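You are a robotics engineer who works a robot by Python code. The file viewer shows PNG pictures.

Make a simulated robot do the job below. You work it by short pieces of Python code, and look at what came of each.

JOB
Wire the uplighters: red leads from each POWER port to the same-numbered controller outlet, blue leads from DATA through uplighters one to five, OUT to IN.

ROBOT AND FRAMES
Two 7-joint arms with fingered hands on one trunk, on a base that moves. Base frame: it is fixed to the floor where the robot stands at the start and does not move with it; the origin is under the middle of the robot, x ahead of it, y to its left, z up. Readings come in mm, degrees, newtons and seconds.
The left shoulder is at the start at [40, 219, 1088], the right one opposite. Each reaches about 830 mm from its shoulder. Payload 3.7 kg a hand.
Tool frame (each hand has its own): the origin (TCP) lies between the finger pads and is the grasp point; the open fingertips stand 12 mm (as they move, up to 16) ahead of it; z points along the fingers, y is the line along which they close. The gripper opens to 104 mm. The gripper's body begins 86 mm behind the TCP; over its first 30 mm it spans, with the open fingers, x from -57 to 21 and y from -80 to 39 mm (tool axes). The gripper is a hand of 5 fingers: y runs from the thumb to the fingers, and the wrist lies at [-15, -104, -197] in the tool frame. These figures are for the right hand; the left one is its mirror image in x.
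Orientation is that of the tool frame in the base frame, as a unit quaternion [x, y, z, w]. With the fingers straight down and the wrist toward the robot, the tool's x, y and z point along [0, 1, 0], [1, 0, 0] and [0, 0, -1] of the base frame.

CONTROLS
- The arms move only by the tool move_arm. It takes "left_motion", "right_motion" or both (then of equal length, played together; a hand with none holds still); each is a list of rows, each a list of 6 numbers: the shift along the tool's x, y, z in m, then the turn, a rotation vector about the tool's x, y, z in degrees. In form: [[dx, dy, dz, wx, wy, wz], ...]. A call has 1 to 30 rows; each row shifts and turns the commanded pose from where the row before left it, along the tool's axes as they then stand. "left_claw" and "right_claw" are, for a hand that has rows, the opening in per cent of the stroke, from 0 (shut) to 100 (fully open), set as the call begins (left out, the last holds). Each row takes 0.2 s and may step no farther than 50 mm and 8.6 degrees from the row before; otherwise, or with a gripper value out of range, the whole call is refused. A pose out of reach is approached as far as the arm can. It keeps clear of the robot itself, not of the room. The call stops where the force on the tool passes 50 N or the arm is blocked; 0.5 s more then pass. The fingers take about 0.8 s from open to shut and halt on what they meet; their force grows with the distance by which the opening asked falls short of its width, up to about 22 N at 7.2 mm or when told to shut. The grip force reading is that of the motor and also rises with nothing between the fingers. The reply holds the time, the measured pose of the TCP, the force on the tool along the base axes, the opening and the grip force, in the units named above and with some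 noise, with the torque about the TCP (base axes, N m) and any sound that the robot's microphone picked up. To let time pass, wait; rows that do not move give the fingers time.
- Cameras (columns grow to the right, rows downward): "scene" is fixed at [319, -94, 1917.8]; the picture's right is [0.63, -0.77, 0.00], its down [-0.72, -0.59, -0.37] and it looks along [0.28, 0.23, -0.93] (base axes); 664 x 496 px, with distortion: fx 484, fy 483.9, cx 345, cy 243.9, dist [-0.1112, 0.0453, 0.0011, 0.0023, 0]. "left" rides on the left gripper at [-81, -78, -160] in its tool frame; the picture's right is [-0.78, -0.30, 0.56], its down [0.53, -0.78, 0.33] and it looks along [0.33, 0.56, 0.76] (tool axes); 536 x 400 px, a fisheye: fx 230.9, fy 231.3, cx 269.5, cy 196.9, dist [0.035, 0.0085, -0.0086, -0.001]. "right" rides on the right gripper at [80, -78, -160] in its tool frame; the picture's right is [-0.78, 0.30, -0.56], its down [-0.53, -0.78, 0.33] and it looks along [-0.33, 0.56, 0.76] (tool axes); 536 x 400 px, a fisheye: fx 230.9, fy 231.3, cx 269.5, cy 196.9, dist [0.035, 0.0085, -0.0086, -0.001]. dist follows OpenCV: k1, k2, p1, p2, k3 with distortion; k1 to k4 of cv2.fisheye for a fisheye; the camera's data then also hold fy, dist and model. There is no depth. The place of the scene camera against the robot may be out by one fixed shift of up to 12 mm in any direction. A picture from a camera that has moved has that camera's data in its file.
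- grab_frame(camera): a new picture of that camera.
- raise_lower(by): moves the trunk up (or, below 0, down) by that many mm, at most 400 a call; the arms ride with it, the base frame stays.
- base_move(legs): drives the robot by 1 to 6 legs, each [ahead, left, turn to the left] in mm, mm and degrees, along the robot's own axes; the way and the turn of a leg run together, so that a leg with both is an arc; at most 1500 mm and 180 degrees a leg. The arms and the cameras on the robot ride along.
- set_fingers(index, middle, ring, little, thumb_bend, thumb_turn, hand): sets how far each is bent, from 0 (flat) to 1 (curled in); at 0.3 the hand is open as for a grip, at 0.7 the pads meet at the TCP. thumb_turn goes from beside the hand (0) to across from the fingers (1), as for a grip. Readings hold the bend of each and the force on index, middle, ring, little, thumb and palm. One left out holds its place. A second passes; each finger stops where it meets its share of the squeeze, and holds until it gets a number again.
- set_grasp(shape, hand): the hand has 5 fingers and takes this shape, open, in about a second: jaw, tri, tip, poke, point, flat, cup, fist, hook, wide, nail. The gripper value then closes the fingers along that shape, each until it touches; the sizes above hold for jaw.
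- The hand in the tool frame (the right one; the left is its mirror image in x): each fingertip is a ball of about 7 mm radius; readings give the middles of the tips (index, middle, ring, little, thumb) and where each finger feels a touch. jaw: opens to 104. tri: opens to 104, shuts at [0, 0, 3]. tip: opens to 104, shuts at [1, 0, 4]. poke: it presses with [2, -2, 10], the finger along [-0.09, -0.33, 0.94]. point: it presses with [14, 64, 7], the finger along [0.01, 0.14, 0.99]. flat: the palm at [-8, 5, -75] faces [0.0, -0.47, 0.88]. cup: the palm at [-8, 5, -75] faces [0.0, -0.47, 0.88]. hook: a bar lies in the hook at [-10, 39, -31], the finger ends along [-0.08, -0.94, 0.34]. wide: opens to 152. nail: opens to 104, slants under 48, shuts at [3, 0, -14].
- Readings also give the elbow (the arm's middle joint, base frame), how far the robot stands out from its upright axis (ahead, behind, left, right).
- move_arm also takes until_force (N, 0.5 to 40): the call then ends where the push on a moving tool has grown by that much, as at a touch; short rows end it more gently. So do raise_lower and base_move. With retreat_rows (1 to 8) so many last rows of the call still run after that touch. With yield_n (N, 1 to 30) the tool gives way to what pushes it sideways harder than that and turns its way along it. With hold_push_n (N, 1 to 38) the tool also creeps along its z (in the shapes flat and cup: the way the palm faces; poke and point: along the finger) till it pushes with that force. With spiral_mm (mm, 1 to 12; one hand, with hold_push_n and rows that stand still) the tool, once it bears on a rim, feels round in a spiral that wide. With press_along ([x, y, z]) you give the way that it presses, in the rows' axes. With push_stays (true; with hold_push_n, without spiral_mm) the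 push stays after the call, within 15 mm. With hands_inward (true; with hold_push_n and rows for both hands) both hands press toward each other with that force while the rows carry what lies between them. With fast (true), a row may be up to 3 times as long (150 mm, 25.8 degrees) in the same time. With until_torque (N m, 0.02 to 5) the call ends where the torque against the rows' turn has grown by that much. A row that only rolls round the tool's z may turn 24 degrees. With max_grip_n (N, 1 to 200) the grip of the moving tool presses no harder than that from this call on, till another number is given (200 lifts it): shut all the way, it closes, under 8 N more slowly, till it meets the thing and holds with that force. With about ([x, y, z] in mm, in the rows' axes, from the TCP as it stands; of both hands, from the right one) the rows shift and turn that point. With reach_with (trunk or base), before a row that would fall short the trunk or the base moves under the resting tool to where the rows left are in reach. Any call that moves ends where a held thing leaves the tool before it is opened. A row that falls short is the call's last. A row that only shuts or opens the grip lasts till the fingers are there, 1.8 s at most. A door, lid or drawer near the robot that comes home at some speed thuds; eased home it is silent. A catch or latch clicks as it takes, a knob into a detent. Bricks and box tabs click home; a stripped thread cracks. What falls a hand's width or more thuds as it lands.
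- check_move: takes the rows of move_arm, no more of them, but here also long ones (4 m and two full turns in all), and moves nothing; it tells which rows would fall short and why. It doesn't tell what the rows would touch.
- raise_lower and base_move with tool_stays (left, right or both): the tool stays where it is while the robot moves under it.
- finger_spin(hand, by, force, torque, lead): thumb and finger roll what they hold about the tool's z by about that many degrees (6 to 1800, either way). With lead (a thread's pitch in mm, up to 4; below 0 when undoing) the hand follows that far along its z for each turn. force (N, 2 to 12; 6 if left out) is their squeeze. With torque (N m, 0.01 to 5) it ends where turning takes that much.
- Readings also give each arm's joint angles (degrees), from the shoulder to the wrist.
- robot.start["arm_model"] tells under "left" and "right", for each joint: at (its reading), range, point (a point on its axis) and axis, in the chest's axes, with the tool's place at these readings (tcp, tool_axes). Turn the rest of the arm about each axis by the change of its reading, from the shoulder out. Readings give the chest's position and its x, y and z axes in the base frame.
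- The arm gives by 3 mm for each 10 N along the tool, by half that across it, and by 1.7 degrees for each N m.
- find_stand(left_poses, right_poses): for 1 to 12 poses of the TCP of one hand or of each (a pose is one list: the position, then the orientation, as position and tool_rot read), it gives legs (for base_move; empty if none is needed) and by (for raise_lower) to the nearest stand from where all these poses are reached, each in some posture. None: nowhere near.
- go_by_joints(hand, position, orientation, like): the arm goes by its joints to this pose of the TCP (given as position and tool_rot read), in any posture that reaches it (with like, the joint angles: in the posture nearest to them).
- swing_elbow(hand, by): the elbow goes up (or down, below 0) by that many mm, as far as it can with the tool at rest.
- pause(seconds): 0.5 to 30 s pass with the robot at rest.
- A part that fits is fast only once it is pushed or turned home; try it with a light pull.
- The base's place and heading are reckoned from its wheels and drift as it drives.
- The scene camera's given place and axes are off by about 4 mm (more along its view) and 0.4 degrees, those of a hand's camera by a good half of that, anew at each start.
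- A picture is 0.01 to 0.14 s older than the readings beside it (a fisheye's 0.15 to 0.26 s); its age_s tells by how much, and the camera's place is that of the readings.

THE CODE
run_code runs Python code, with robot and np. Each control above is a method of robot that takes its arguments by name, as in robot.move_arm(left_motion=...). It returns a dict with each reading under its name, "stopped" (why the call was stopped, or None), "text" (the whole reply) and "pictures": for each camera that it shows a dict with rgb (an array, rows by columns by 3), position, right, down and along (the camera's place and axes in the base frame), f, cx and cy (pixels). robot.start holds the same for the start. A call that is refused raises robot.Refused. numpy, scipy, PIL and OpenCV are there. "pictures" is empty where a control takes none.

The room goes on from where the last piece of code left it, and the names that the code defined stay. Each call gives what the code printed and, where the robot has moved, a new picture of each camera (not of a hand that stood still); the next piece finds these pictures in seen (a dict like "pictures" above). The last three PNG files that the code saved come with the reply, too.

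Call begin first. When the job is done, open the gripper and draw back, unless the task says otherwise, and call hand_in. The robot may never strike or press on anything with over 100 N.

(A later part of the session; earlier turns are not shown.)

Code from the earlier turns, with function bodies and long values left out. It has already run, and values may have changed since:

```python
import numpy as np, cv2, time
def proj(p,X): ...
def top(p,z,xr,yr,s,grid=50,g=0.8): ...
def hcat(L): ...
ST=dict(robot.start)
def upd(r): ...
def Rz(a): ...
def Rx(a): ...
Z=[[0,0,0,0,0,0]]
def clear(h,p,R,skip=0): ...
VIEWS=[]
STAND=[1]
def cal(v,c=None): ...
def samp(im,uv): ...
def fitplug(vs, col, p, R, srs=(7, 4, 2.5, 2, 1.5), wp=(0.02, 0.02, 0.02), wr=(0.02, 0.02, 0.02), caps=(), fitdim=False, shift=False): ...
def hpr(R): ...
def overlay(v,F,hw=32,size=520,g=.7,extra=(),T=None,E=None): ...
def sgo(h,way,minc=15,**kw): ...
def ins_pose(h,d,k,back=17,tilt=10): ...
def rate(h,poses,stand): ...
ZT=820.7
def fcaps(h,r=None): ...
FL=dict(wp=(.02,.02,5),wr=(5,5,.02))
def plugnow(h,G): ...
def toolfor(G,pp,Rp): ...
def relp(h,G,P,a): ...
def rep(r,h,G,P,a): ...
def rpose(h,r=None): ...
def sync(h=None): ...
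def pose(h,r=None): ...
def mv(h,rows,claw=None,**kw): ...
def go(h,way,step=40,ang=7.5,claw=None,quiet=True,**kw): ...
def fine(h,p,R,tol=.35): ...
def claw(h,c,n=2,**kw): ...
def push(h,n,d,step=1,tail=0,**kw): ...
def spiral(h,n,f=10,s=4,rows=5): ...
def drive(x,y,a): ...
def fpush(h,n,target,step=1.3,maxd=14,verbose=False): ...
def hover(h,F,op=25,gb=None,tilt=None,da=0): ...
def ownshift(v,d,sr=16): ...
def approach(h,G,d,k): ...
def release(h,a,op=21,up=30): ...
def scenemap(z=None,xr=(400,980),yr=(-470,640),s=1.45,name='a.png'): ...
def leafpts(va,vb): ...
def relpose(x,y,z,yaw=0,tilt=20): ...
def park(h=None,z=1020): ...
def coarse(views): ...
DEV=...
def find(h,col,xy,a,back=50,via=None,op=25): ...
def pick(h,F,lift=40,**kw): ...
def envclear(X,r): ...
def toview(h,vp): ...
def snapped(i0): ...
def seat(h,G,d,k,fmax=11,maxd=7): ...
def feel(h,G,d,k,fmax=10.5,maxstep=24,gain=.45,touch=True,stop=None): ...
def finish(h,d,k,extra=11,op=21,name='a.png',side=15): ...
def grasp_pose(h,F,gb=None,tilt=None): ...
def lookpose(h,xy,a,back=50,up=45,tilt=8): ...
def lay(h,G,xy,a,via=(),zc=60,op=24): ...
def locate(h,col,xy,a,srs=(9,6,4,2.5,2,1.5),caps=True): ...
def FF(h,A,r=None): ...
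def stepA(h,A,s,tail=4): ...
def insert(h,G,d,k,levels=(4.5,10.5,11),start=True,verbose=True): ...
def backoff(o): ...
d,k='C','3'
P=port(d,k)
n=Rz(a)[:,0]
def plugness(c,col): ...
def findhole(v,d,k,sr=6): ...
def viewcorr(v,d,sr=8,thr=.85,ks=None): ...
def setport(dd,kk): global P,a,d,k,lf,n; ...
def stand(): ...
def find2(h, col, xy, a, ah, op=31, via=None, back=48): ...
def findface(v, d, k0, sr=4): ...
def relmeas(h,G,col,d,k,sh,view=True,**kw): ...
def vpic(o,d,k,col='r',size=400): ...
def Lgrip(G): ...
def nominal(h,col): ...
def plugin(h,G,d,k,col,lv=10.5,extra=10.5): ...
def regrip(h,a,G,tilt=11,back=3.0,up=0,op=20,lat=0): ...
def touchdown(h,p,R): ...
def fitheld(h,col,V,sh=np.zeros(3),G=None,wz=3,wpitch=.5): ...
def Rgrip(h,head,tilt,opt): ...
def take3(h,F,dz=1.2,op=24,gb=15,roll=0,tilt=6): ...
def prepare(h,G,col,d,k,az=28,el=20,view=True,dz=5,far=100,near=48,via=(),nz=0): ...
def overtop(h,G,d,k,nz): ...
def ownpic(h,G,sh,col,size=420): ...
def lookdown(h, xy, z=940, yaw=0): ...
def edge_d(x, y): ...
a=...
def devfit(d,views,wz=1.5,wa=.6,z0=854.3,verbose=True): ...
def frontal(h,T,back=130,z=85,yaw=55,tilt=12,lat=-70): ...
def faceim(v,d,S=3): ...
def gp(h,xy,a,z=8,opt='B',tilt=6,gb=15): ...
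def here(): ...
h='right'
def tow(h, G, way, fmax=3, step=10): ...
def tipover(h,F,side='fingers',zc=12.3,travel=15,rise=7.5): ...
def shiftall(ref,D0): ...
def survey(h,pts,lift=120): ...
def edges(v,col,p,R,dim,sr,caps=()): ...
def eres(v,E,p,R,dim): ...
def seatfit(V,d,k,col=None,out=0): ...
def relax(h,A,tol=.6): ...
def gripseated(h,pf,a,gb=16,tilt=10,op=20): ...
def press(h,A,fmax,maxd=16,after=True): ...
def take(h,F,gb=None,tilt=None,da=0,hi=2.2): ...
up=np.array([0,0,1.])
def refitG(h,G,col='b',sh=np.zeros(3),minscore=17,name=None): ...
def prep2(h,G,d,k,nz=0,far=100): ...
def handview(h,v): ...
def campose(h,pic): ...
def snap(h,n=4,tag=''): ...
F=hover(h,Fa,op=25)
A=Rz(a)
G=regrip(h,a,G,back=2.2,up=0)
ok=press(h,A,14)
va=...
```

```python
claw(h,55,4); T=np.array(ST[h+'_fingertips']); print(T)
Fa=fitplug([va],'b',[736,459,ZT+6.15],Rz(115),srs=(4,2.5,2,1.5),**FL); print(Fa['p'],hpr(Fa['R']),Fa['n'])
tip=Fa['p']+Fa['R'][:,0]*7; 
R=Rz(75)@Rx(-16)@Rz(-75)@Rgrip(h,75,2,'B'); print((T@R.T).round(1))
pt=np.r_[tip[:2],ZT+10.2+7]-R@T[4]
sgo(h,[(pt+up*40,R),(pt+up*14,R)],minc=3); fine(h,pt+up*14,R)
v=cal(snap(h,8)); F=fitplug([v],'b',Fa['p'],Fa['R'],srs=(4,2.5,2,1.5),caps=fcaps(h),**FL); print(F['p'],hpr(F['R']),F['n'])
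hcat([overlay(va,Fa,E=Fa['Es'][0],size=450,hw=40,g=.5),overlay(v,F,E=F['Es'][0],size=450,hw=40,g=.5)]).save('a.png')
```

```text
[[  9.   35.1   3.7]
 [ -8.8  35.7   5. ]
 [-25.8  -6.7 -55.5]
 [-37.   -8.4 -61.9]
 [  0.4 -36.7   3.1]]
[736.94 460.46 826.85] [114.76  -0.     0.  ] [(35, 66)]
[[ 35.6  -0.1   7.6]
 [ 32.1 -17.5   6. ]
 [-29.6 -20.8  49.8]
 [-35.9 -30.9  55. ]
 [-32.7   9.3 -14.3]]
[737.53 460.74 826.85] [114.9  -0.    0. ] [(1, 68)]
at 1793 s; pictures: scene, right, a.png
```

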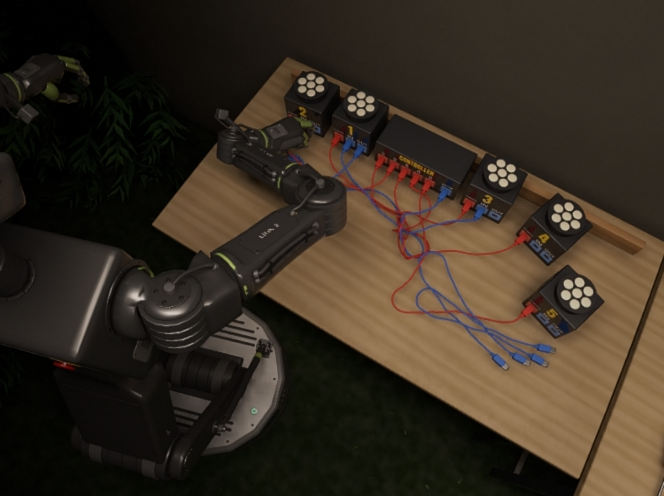

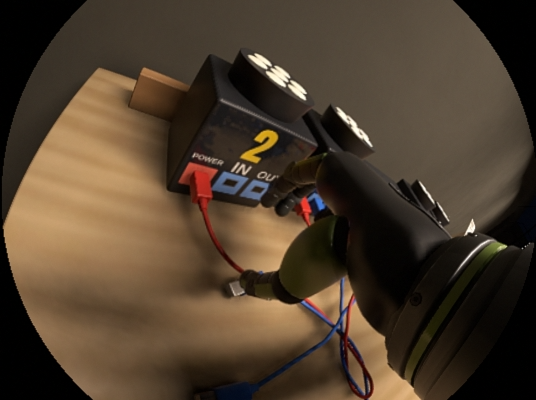

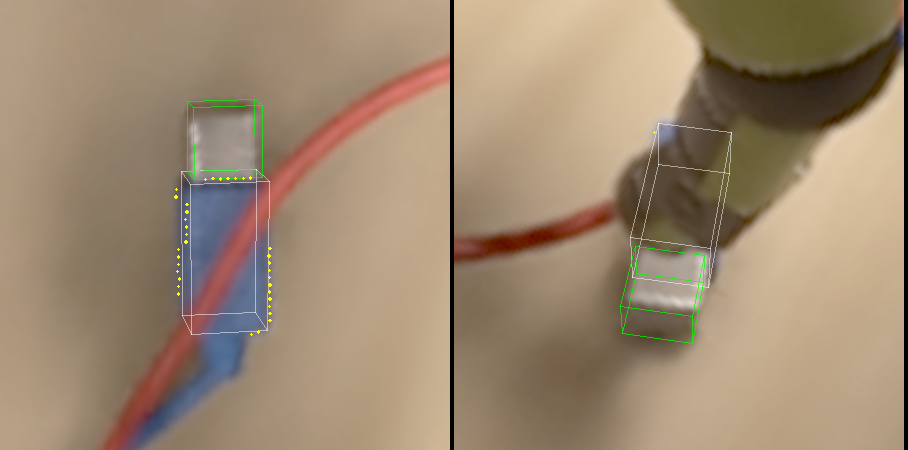

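```python
p1=pt+Rz(205)[:,0]*1.5; go(h,[(p1+up*5,R)],step=3)
r=go(h,[(p1-up*4,R)],step=1,until_force=1.5); print(pose(h)[0]-p1,r[h+'_finger forces'],r[h+'_touch'])
fpush(h,-up,-2.2,maxd=3,verbose=True); p2=pose(h)[0]
for i in range(3):
    r=go(h,[(p2+Rz(165)[:,0]*14*(i+1),R)],step=2); print(FF(h,np.eye(3)),ST[h+'_finger forces'])
p,_=pose(h); go(h,[(p+up*30,R)],step=6)
sgo(h,[(np.array([715,410,ZT+70.]),Rgrip(h,80,2,'B'))]); va=cal(snap(h,8))
top(va,ZT+8,(600,840),(340,580),3.6,g=.6,grid=20).save('b.png')
```

```text
[ 1.89 -0.61  0.23] [0.1, 0.0, 0.0, 0.0, 0.6, 0.1] [None, None, None, None, [-0.4, -40.5, 11.6]]
   [(-1.2), (0.5, (-1.4)), (1.0, (-2.4))]
[-0.09  0.05  0.19] [0.0, 0.0, 0.1, 0.0, 0.0, 0.0]
[-0.18  0.14  0.  ] [0.1, 0.0, 0.0, 0.0, 0.0, 0.1]
[-0.13  0.06  0.03] [0.0, 0.1, 0.0, 0.1, 0.0, 0.1]
at 1809 s; pictures: scene, right, b.png
```

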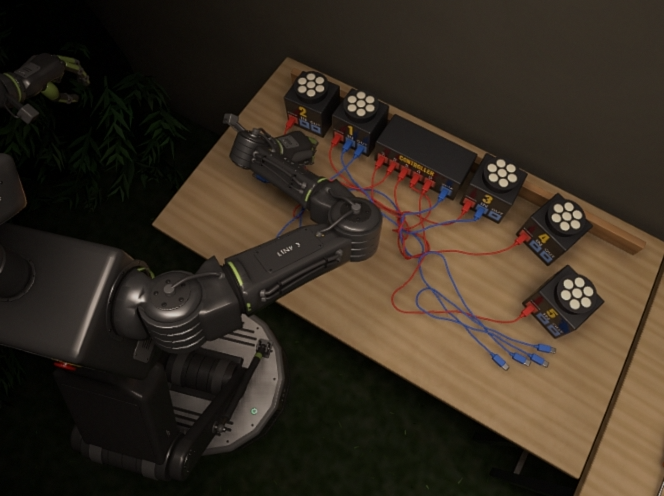

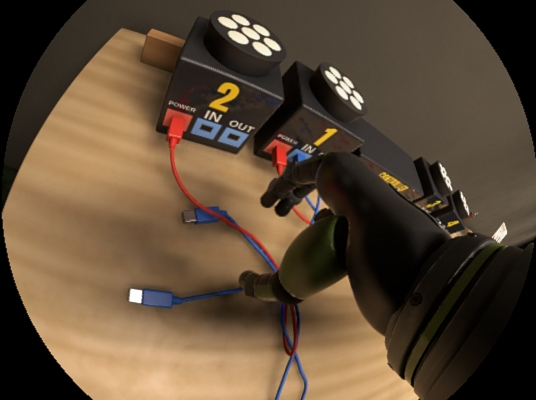

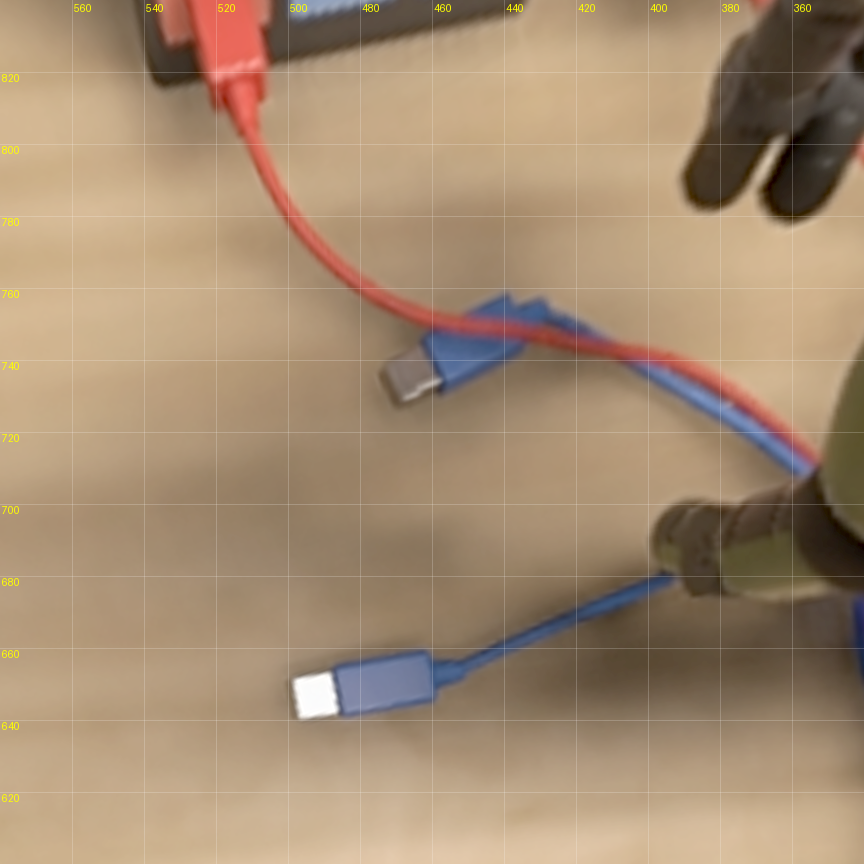

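```python
def cordx(v,y,z,xr,col='r'):
    xs=np.arange(xr[0],xr[1],.25); c=samp(v['rgb'],proj(v,np.c_[xs,np.full(len(xs),y),np.full(len(xs),z)])[None])[0]; w=plugness(c,col)**2
    return (xs*w).sum()/(w.sum()+1e-9),w.sum()/4
vs=[cal(VIEWS[-1]),cal(VIEWS[-2]),cal(VIEWS[-3])]; print([v['position'] for v in vs])
sgo(h,[(np.array([735,470,ZT+70.]),Rgrip(h,30,8,'B'))]); vs.append(cal(snap(h,8))); print(vs[-1]['position'])
for y in (470,480,490,500):
    best=min((np.std([cordx(v,y,z,(735,800))[0] for v in (vs[0],vs[2],vs[3])]),z) for z in np.arange(ZT+2,ZT+40,1.))
    print(y,best,best[1]-ZT,[np.round(cordx(v,y,best[1],(735,800)),1) for v in vs])
```

```text
[array([ 646.43,  496.64, 1047.67]), array([667.2 , 560.92, 994.82]), array([ 685.74,  482.64, 1048.05])]
[ 741.82  571.54 1054.97]
470 (np.float64(0.979299436162169), np.float64(846.7)) 26.0 [array([745.1,   5.4]), array([743.9,   4. ]), array([743.1,   5.1]), array([745.3,   5.9])]
480 (np.float64(0.7140774471326821), np.float64(852.7)) 32.0 [array([747.2,   5.9]), array([743.8,   4.3]), array([746.5,   5.2]), array([748.2,   5.9])]
490 (np.float64(0.4366850682811335), np.float64(855.7)) 35.0 [array([753.6,   6.3]), array([749.4,   5.7]), array([753.5,   6. ]), array([754.5,   5.5])]
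500 (np.float64(0.048854335883393045), np.float64(856.7)) 36.0 [array([765.3,   7.6]), array([761.3,   9.1]), array([765.3,   7.8]), array([765.4,   5.6])]
at 1811 s; pictures: scene, right
```

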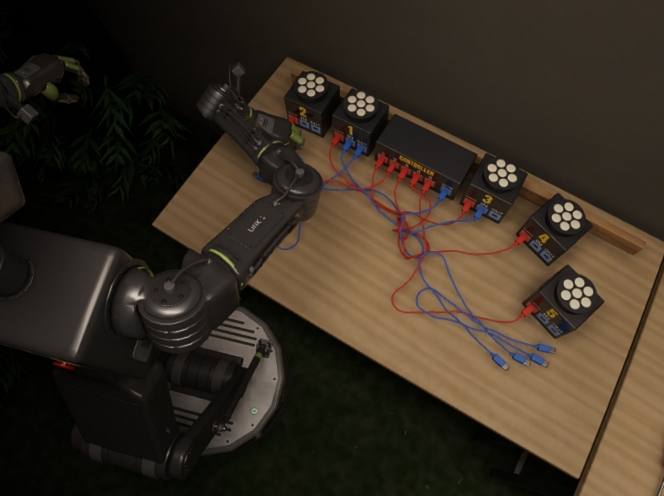

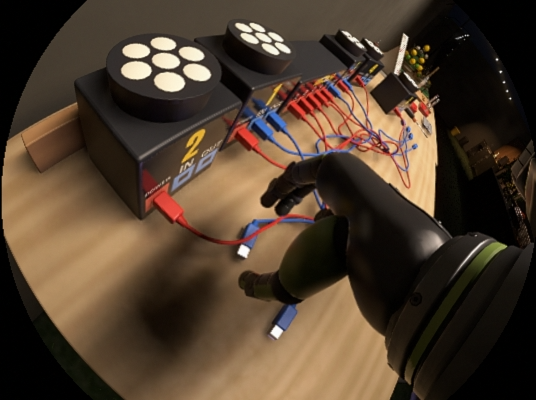

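```python
claw(h,30,3)
Fa=fitplug([va],'b',[737,460,ZT+6.15],Rz(115),srs=(4,2.5,2,1.5),**FL); Fa['v']=va; print(Fa['p'],hpr(Fa['R']),Fa['n'])
p,R=grasp_pose(h,Fa,gb=14); sgo(h,[(p+up*70,R),(p+up*36,R)],minc=3); fine(h,p+up*36,R)
F=locate(h,'b',Fa['p'],hpr(Fa['R'])[0],srs=(3,2.5,2,1.5))
hcat([overlay(x['v'],x,E=x['Es'][0],size=450,hw=45,g=.6) for x in (Fa,F)]).save('a.png')
```

```text
[738.49 461.08 826.85] [116.67  -0.     0.  ] [(36, 62)]
plug [737.06 462.02 826.85] 117.4 [(36, 66)] 0.13
at 1816 s; pictures: scene, right, a.png
```

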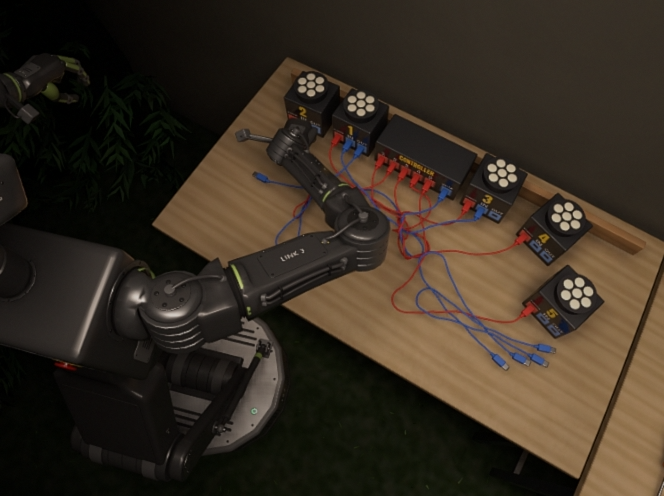

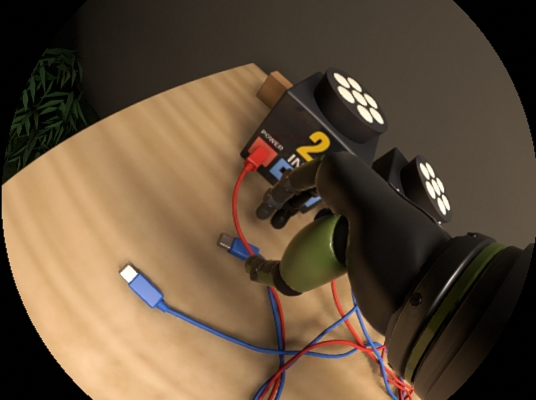

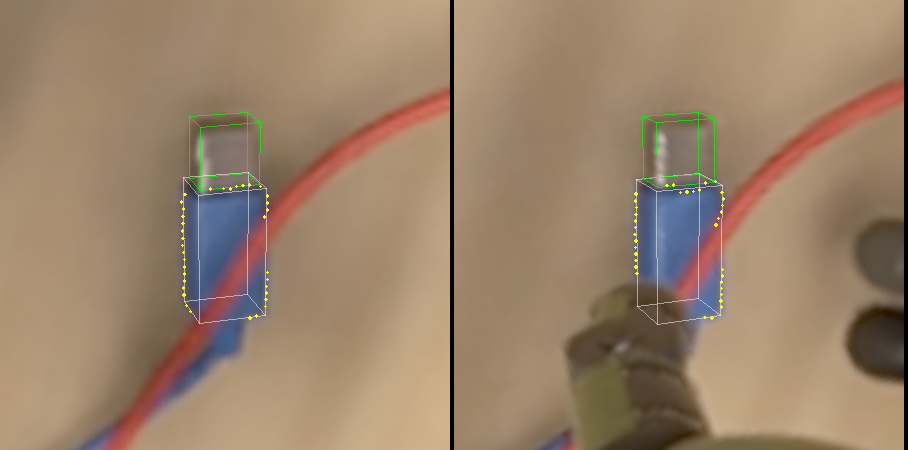

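```python
F['p']=np.array([737.5,461.7,826.85]); F['R']=Rz(117)
go(h,[(grasp_pose(h,F,gb=15)[0]+up*22,R)],step=6)
_,G=take(h,F,gb=15)
p,R=pose(h); go(h,[(p+up*3,R)],step=3)
ok=tow(h,G,[(765,466,9.5,85),(790,458,9.5,50)],fmax=2.5)
w=toolfor(G,np.array([790,458,ZT+6.1]),Rz(50)); r=go(h,[(w[0]-up*3,w[1])],step=1,until_force=1.2); claw(h,26,3); p,R=pose(h); go(h,[(p+up*40,R)],step=4)
w=lookpose(h,(790,458),50,back=50,tilt=10); sgo(h,[w],minc=3)
va=cal(snap(h,8)); top(va,ZT+8,(670,850),(370,550),4.5,g=.6,grid=20).save('a.png')
```

```text
touch z 832.2 aim 832.7 [0.0, 0.0, 0.1, 0.0, 0.3, 0.0]
grip w 7.0 [11.2, 9.8, 0.0, 0.1, 20.7, 0.0] [[10.0, 4.1, 4.7], [-7.5, 6.2, 3.0], None, None, [-0.3, -10.0, 3.0]]
at [764. 466. 830.] F [-0.06 -0.09 -0.1 ] [10.4, 11.6, 0.0, 0.0, 21.8, 0.1] None
at [790. 458. 831.] F [ 0.06 -0.31 -0.31] [10.3, 11.7, 0.1, 0.0, 21.9, 0.0] None
at 1839 s; pictures: scene, right, a.png
```

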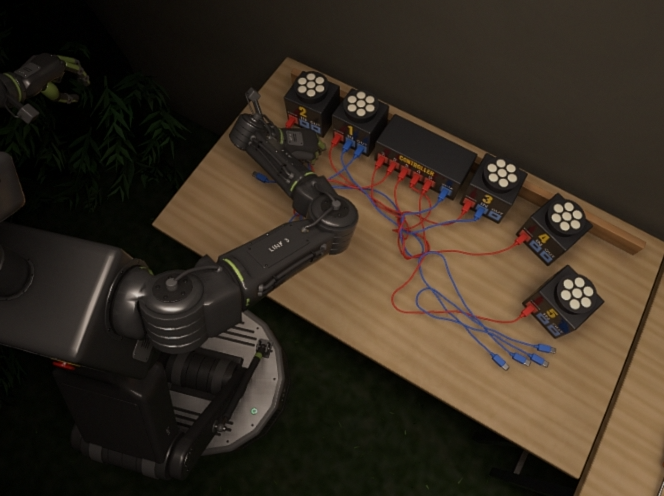

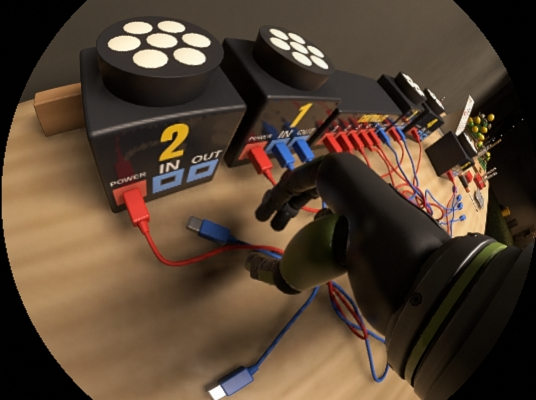

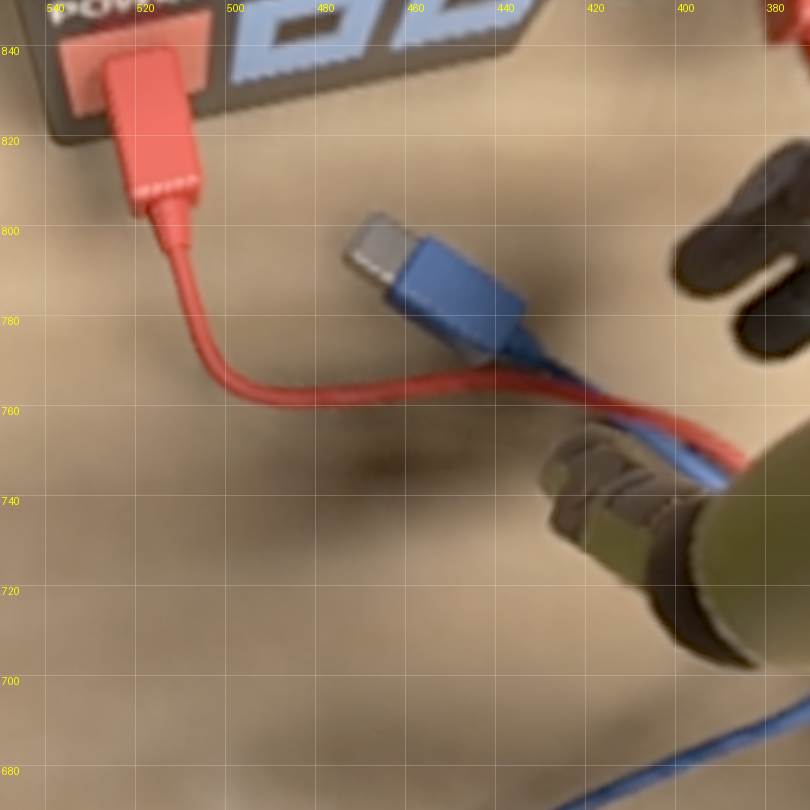

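```python
Fa=fitplug([va],'b',[790,459,ZT+6.15],Rz(52),srs=(4,2.5,2,1.5),**FL); Fa['v']=va; print(Fa['p'],hpr(Fa['R']),Fa['n'])
claw(h,23,2); p,R=grasp_pose(h,Fa,gb=16); u=Rz(hpr(Fa['R'])[0])[:,1]; sgo(h,[(p+up*45-u*11,R)],minc=3); fine(h,p+up*45-u*11,R)
F=locate(h,'b',Fa['p'],hpr(Fa['R'])[0],srs=(3,2.5,2,1.5))
hcat([overlay(x['v'],x,E=x['Es'][0],size=450,hw=45,g=.6) for x in (Fa,F)]).save('a.png')
vs=[va,F['v']]; print([v['position'] for v in vs])
for y in (450,460,470,480):
    print(y,[(z,np.round([cordx(v,y,ZT+z,(740,790))[0] for v in vs],1)) for z in (10,20,30,40)])
```

```text
[791.32 460.09 826.85] [55.26 -0.   -0.  ] [(39, 60)]
plug [790.53 457.9  826.85] 56.0 [(39, 64)] 0.18
[array([ 726.85,  512.89, 1032.33]), array([ 758.57,  538.75, 1039.91])]
450 [(10, array([764.7, 761.6])), (20, array([763.2, 762.2])), (30, array([761.7, 762.5])), (40, array([759.6, 762.2]))]
460 [(10, array([763.3, 759.6])), (20, array([761.9, 760.3])), (30, array([760.6, 761. ])), (40, array([759.1, 761.6]))]
470 [(10, array([761.9, 758.3])), (20, array([760.4, 758.6])), (30, array([758.9, 759.2])), (40, array([757.6, 759.7]))]
480 [(10, array([761.3, 757.4])), (20, array([759.6, 757.6])), (30, array([758. , 757.9])), (40, array([756.4, 758.3]))]
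at 1840 s; pictures: scene, right, a.png
```

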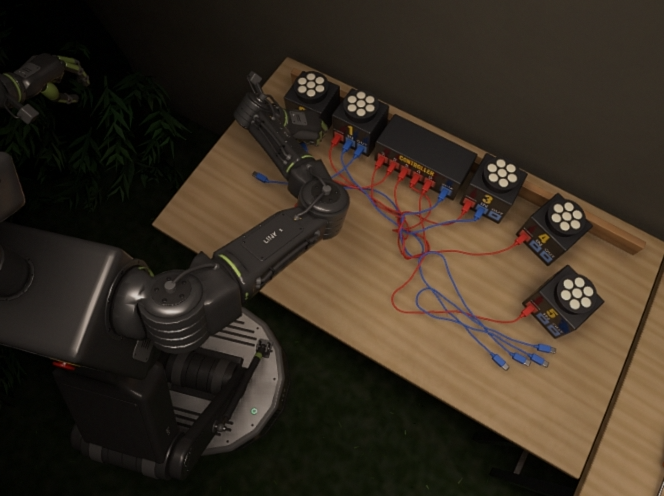

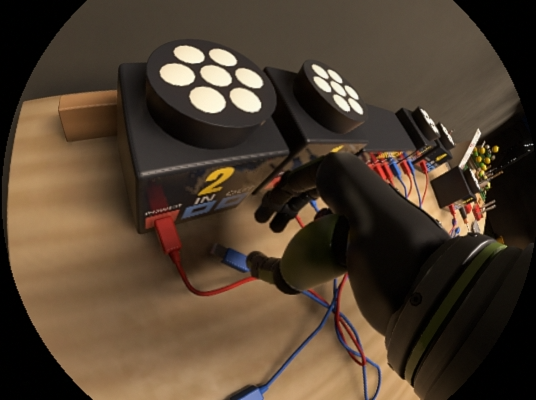

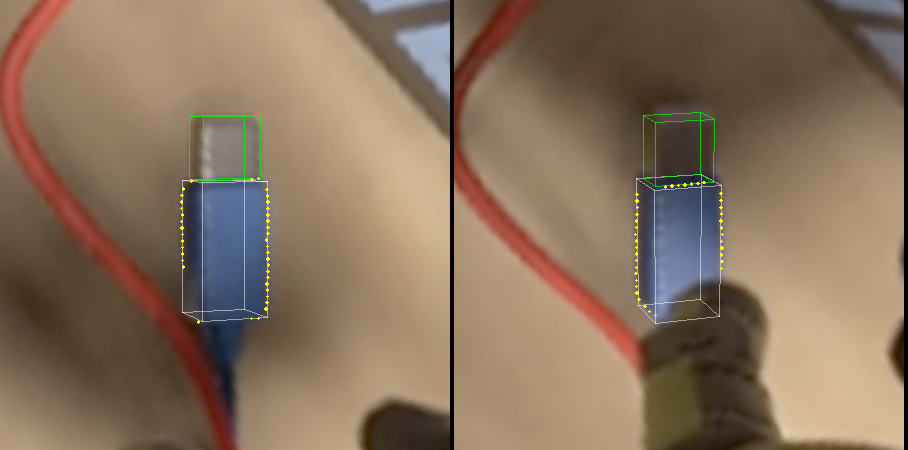

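```python
F['p']=np.array([790.8,458.6,826.85]); F['R']=Rz(55.7); p,R=grasp_pose(h,F,gb=16)
print(clear(h,p+up*14-u*10,R,skip=3),clear(h,p,R,skip=3))
sgo(h,[(p+up*14-u*10,R)],minc=1,step=4); go(h,[(p+up*13,R)],step=2); print(ST[h+'_finger forces'],FF(h,np.eye(3)))
G=pick(h,F,lift=12,gb=16)
G,I=refitG(h,G,name='b.png')
setport('2','I'); A=Rz(a); print(rate(h,[ins_pose(h,'2','I'),ins_pose(h,'2','O'),toolfor(G,P-n*100+up*10,A)],stand()))
```

```text
(np.float64(8.5), '2', 3) (np.float64(14.3), '2', 3)
[0.1, 0.1, 0.2, 0.1, 0.1, 0.0] [ 0.05 -0.16 -0.05]
touch z 831.6 aim 832.7 [0.0, 0.0, 0.1, 0.1, 0.9, 0.0]
grip w 6.3 [10.4, 12.6, 0.1, 0.1, 22.5, 0.0] [[8.8, 6.1, 3.5], [-7.6, 6.3, 3.6], None, None, [-0.3, -9.4, 2.5]]
lifted [10.1, 13.0, 0.0, 0.0, 23.2, 0.1] [-0.1, -0.3, 0.0]
  scores [(27, 1.6), (27, 1.5), (26, 1.2), (25, 1.5)]
refit score 27 d [1.5  2.   0.02] [ 1.63  0.13 -0.12] L 17.6 used
[-5, 16, 9]
at 1853 s; pictures: scene, right, b.png
```

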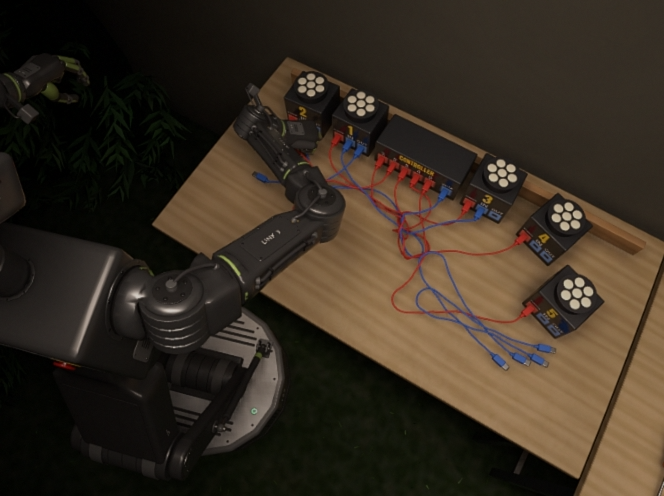

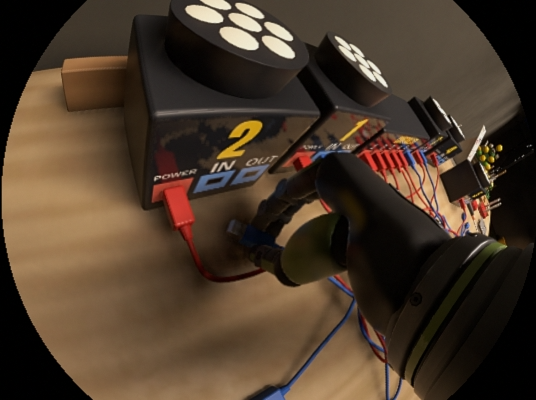

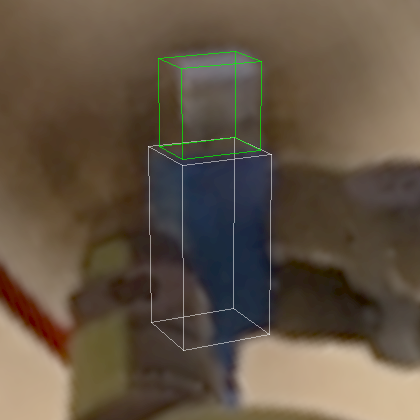

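```python
ok=tow(h,G,[(788,457,58,52),(750,462,62,30)],fmax=2.5)
r=upd(robot.raise_lower(by=-60,tool_stays='right')); print(r['stopped'])
bx,by,ba=ST['robot x, y, heading']; dd=Rz(ba).T@[122-bx,462-by,0]
r=upd(robot.base_move(legs=[[float(dd[0]),float(dd[1]),0.]],tool_stays='right')); STAND[0]+=1; print(r['stopped'],r['robot x, y, heading']); upd(robot.pause(seconds=.5)); sync()
print(stand(),plugnow(h,G)[0],ST[h+'_finger forces'],rate(h,[ins_pose(h,'2','I'),ins_pose(h,'2','O'),toolfor(G,P-n*100+up*10,A)],stand()))
snap(h,8)
ok=tow(h,G,[(715,455,62,60)],fmax=2.5); snap(h,8)
ok=tow(h,G,[(725,462,55,14)],fmax=2.5); snap(h,8)
D0={d_:DEV[d_].copy() for d_ in DEV}; devfit('2',here()); shiftall(['2'],D0); setport('2','I'); A=Rz(a)
```

```text
at [788. 456. 878.] F [ 0.   -0.12 -0.39] [10.1, 13.0, 0.0, 0.1, 23.1, 0.1] None
at [750. 462. 882.] F [ 0.38  0.02 -0.25] [10.1, 13.0, 0.1, 0.0, 23.0, 0.0] None
None
None [120.8, 464.7, 26.9]
(120.9, 464.5, 26.9, 1161.7) [749.33 462.23 882.61] [10.1, 12.9, 0.1, 0.0, 22.9, 0.1] [22, 23, 13]
at [715. 456. 882.] F [ 0.16  0.09 -0.23] [10.1, 13.1, 0.0, 0.1, 23.1, 0.0] None
at [725. 462. 876.] F [ 0.21 -0.3  -0.24] [7.9, 15.1, 0.0, 0.1, 15.1, 0.0] None
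2 6 [828.29 485.86 854.44  11.94] rms 0.3 [-0.3  0.  -0.3  0.   0.4  0.5  0.4  0.5 -0.2  0.  -0.1 -0.2]
drift [-2.89  1.3 ] {'2': [-2.9, 1.3, 0.1, -0.1]}
at 1871 s; pictures: scene, right, left
```

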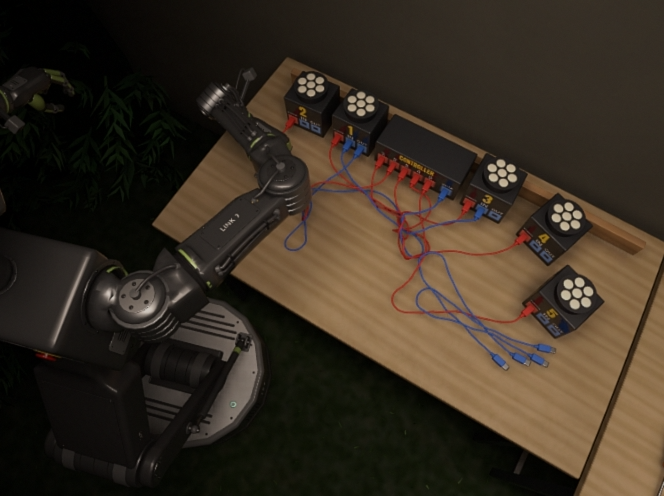

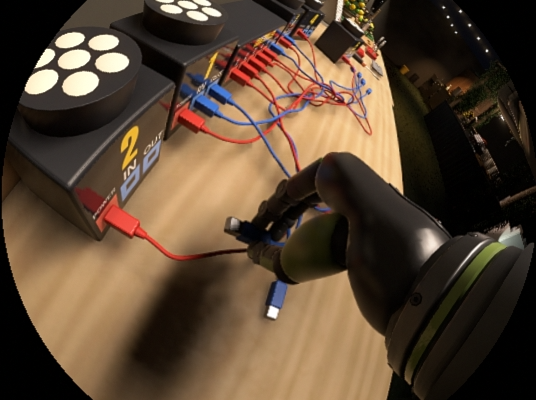

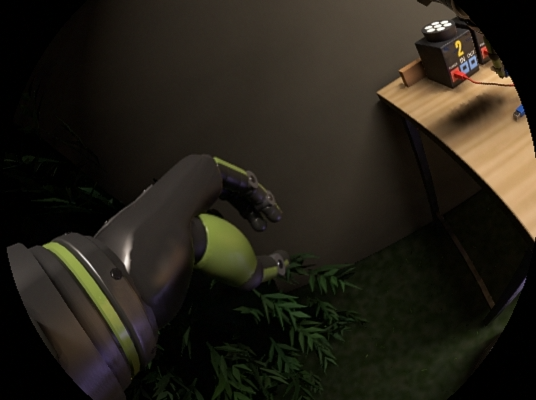

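```python
r=mv(h,Z*4); print(r[h+'_finger forces'],r[h+'_touch'],r[h+'_fingertips'],r[h+'_gripper_width'])
v=cal(snap(h,10)); pp,Rp=plugnow(h,G); out=[]
for dx,dy,da in[(0,0,0),(3,0,0),(3,-2,-8),(3,2,8),(5,0,0)]:
    Fx=fitplug([v],'b',pp+Rp@[dx,dy,0],Rp@Rz(da),caps=fcaps(h),srs=(3,2.2,1.6),wp=(.05,.05,3),wr=(.5,.5,.03)); rr=eres(v,Fx['Es'][0],Fx['p'],Fx['R'],Fx['dim']); out.append((np.exp(-rr**2/2/.35**2).sum(),Fx)); print(round(out[-1][0]),Rp.T@(Fx['p']-pp),hpr(Rp.T@Fx['R']))
Fx=max(out,key=lambda o:o[0])[1]
hcat([overlay(v,dict(p=pp,R=Rp,col='b'),hw=34,g=.5),overlay(v,Fx,E=Fx['Es'][0],hw=34,g=.5)]).save('a.png')
```

```text
[8.0, 15.1, 0.1, 0.0, 15.0, 0.0] [[8.0, 8.1, 4.4], [-7.0, 7.8, 5.6], None, None, [3.3, -7.0, 3.9]] [[7.8, 9.4, 3.8], [-8.8, 10.1, 4.1], [-25.1, -3.7, -65.4], [-36.8, -5.9, -69.8], [1.8, -11.5, 2.8]] 4.9
7 [ 2.46 -1.69 -0.01] [-2.85 -0.02 -0.  ]
7 [ 2.76 -1.71  0.01] [-2.75  0.02  0.  ]
7 [ 2.63 -1.7  -0.01] [-3.02 -0.03 -0.  ]
6 [ 5.06 -1.72  0.01] [-2.26  0.02  0.  ]
6 [ 5.1  -1.76  0.  ] [-2.28  0.    0.  ]
at 1871 s; pictures: scene, a.png
```

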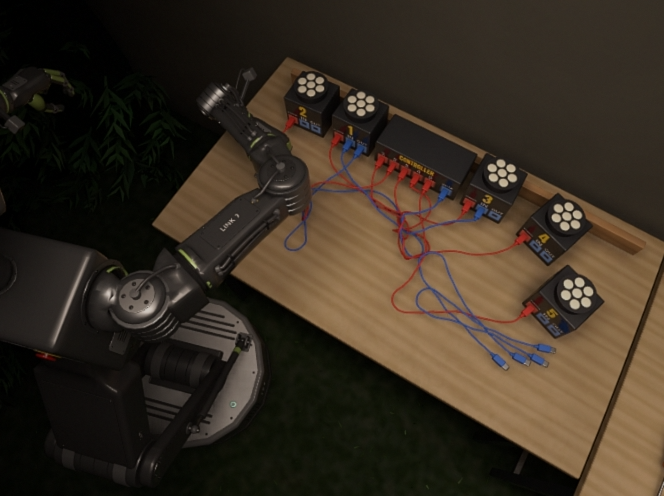

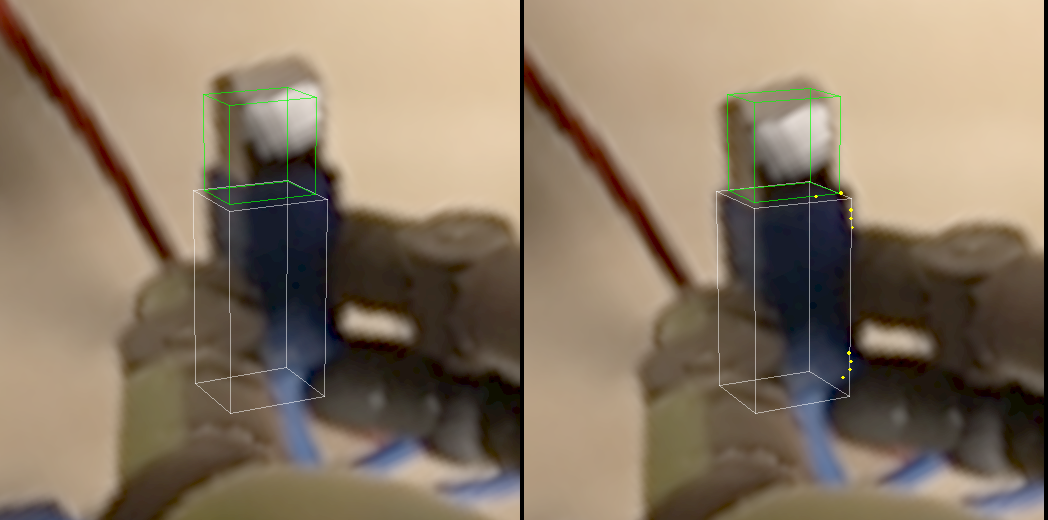

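```python
G=(G[0]+G[1]@[3,-1,0],G[1]@Rz(6))
ok=tow(h,G,[(778,452,45,30),(778,452,14,30)],fmax=2.5)
w=toolfor(G,np.array([778,452,ZT+6.1]),Rz(30)); r=go(h,[(w[0]-up*3,w[1])],step=1,until_force=1.2); claw(h,25,3); p,R=pose(h); go(h,[(p+up*35,R)],step=5)
w=lookpose(h,(778,452),30,back=45,tilt=10); sgo(h,[w],minc=3)
Fa=locate(h,'b',(778,452),30); va=Fa['v']
hcat([overlay(va,Fa,E=Fa['Es'][0],size=540,hw=45,g=.6),top(va,ZT+8,(690,840),(380,530),3.6,g=.6,grid=20)]).save('a.png')
```

```text
at [778. 452. 866.] F [ 0.11 -0.18 -0.08] [8.0, 15.1, 0.1, 0.0, 15.2, 0.0] None
at [778. 452. 835.] F [ 0.17  0.01 -0.17] [8.0, 15.1, 0.0, 0.0, 15.2, 0.0] None
plug [772.13 446.91 826.85] 55.8 [(18, 66)] 0.36
at 1885 s; pictures: scene, right, a.png
```

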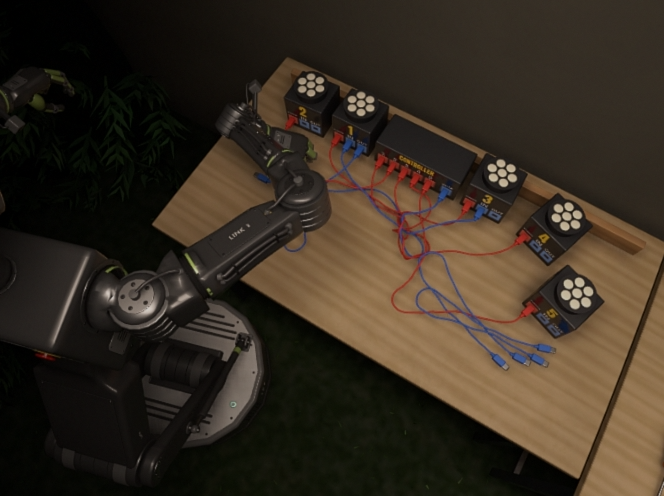

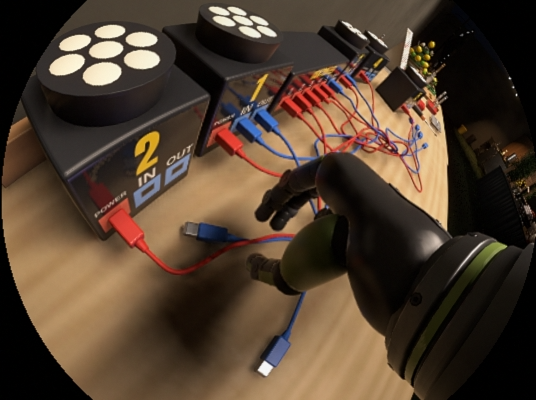

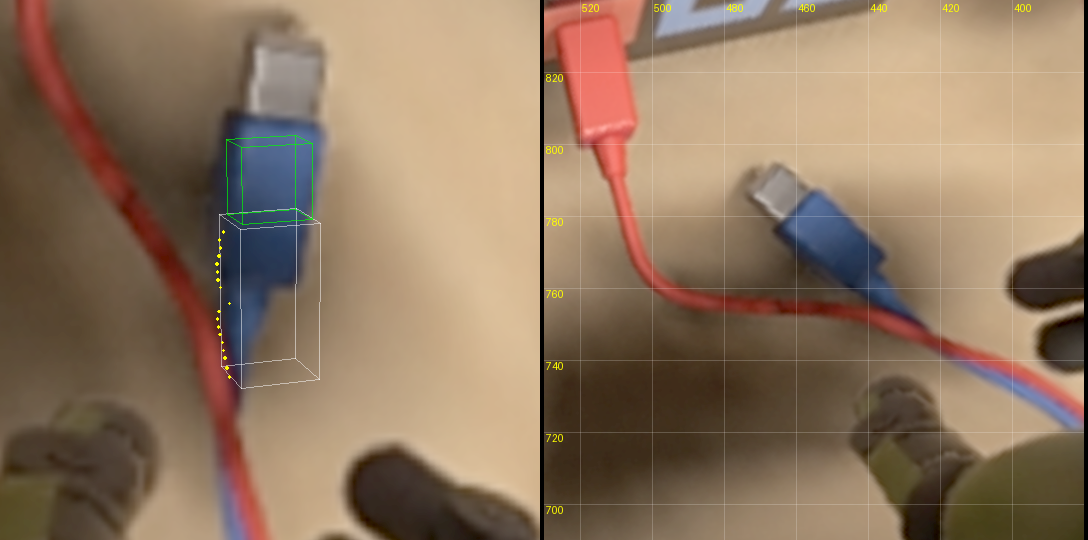

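```python
Fa=fitplug([va],'b',[781,459,ZT+6.15],Rz(48),srs=(4,2.5,2,1.5),**FL); Fa['v']=va; print(Fa['p'],hpr(Fa['R']),Fa['n'])
claw(h,24,2); p,R=grasp_pose(h,Fa,gb=15); u=Rz(hpr(Fa['R'])[0])[:,1]; sgo(h,[(p+up*42-u*11,R)],minc=3); fine(h,p+up*42-u*11,R)
F=locate(h,'b',Fa['p'],hpr(Fa['R'])[0],srs=(3,2.5,2,1.5))
hcat([overlay(x['v'],x,E=x['Es'][0],size=400,hw=45,g=.6) for x in (Fa,F)]).save('a.png')
assert np.linalg.norm(F['p']-Fa['p'])<3 and F['n'][0][0]>28
F['p']=.65*F['p']+.35*Fa['p']; p,R=grasp_pose(h,F,gb=15)
sgo(h,[(p+up*14-u*10,R)],minc=1,step=4); go(h,[(p+up*13,R)],step=2); print(ST[h+'_finger forces'])
G=pick(h,F,lift=12,gb=15)
G,I=refitG(h,G,name='b.png')
```

```text
[782.59 460.46 826.85] [45.47 -0.   -0.  ] [(40, 67)]
plug [784.54 458.38 826.85] 48.4 [(30, 65)] 0.14
[0.0, 0.0, 0.1, 0.1, 0.0, 0.0]
touch z 832.9 aim 832.7 [0.0, 0.0, 0.0, 0.1, 1.1, 0.1]
grip w 7.6 [10.7, 11.3, 0.0, 0.0, 21.2, 0.1] [[9.3, 5.8, 4.5], [-8.8, 4.4, 4.0], None, None, [0.4, -10.1, 2.9]]
lifted [12.5, 9.2, 0.0, 0.1, 21.6, 0.0] [-0.5, 0.2, -0.4]
  scores [(22, 0.8), (22, 0.4), (22, 1.3), (21, 2.5)]
refit score 22 d [-1.97  1.73 -0.08] [ 0.83 -0.3  -0.23] L 14.2 used
at 1899 s; pictures: scene, right, a.png, b.png
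```

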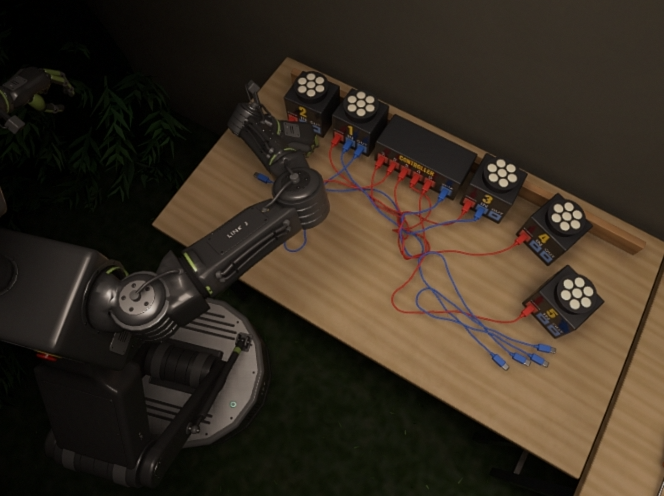

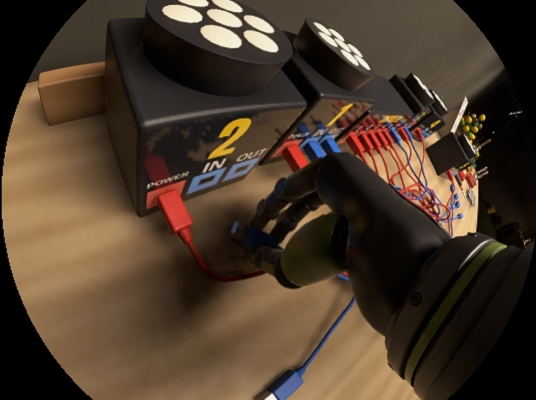

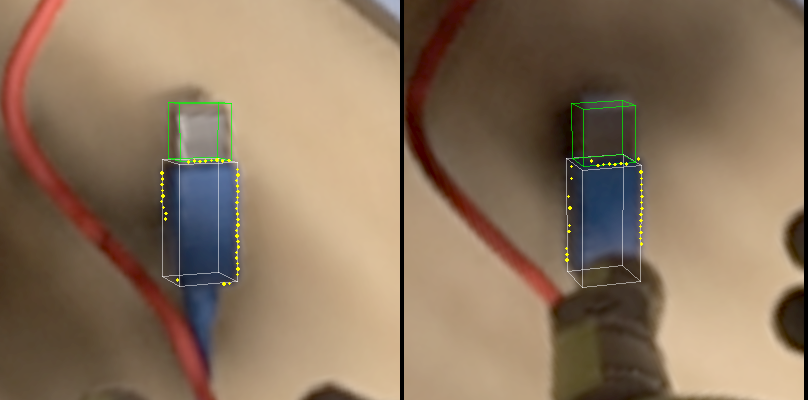

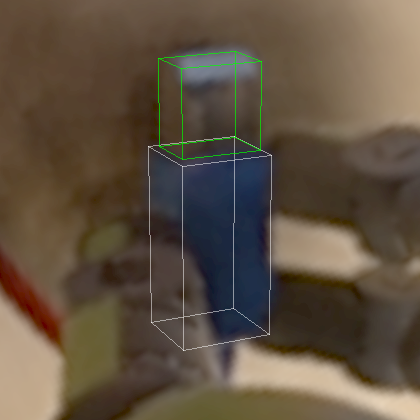

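```python
ok=tow(h,G,[(781,457,56,46),(755,465,58,25)],fmax=2.5)
G,sh=prep2(h,G,'2','I',nz=20,far=95)
```

```text
at [781. 457. 876.] F [-0.28 -0.08 -0.15] [12.6, 9.5, 0.0, 0.0, 22.1, 0.0] None
at [755. 465. 879.] F [ 0.17 -0.29  0.02] [12.4, 9.7, 0.0, 0.0, 22.1, 0.0] None
at [735. 467. 875.] F [-0.17 -0.04 -0.11] [12.3, 9.9, 0.1, 0.0, 22.0, 0.0] None
  cam shift [ 0.56 -0.08 -0.27] [('I', 0.89), ('O', 0.86)] res 0.08
  scores [(19, 3.3), (19, 3.0), (19, 3.2), (17, 2.6)]
refit score 20 d [0.16 0.87 0.06] [3.28 0.26 0.07] L 14.4 used
F [-0.11 -0.41 -0.25]
  scores [(22, 0.9), (22, 0.8), (21, 0.6), (21, 0.1)]
refit score 22 d [-0.15  0.22  0.04] [ 0.87  0.18 -0.01] L 14.3 kept old
at 1909 s; pictures: scene, right, a.png
```

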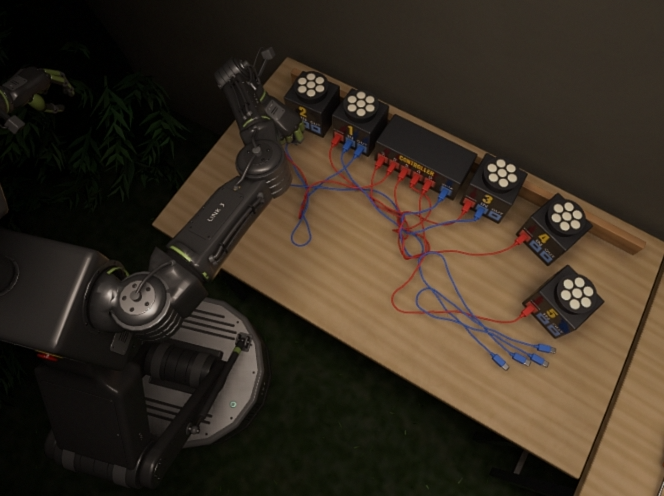

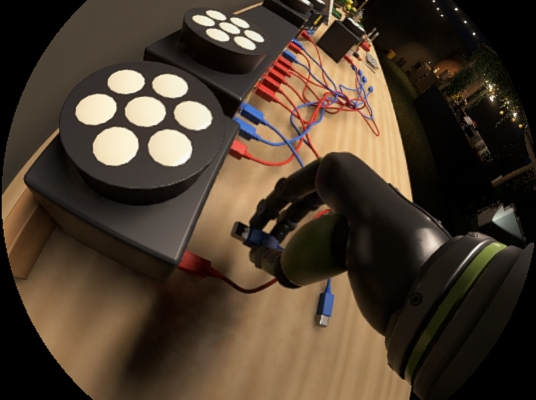

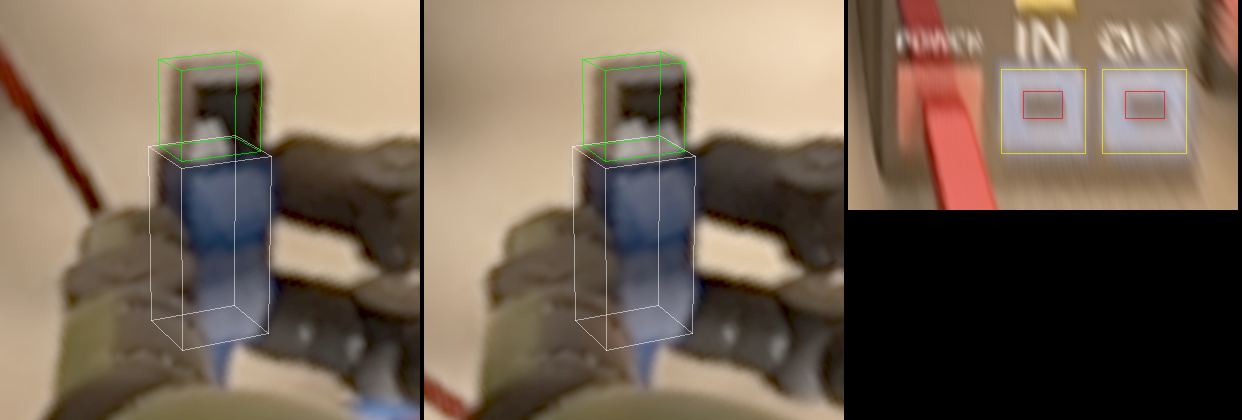

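```python
G=(G[0]+G[1]@[0,-.6,0],G[1]@Rz(-1))
overtop(h,G,d,k,20)
ok=insert(h,G,d,k,levels=(4.5,7))
print(relp(h,G,P,a))
```

```text
-13.2:(0.1 -0.9 0.0) -11.9:(-0.3 -0.7 -0.2) -10.6:(-3.0 -1.1 0.0) -9.8:(-3.9 -1.3 0.2) -9.0:(-5.8 -1.4 0.5) RELAX -11.8:(-0.7 -0.9 0.1) -11.8,-1.1,0.1:(0.2 -0.9 -0.3) -11.8,-1.7,-0.1:(0.4 -0.7 0.1) -11.8,-2.2,-0.0:(0.2 -0.7 0.0) 
 -10.5:(-3.9 -0.1 0.2) -9.2:(-6.3 -0.4 -0.1) -8.4:(-7.8 -1.2 0.7)
snap [] [10.5, 12.2, 0.0, 0.0, 21.8, 0.0] T [-0.    0.04 -0.05]
[-10.05  -3.16  -0.25]
at 1930 s; pictures: scene, right
```

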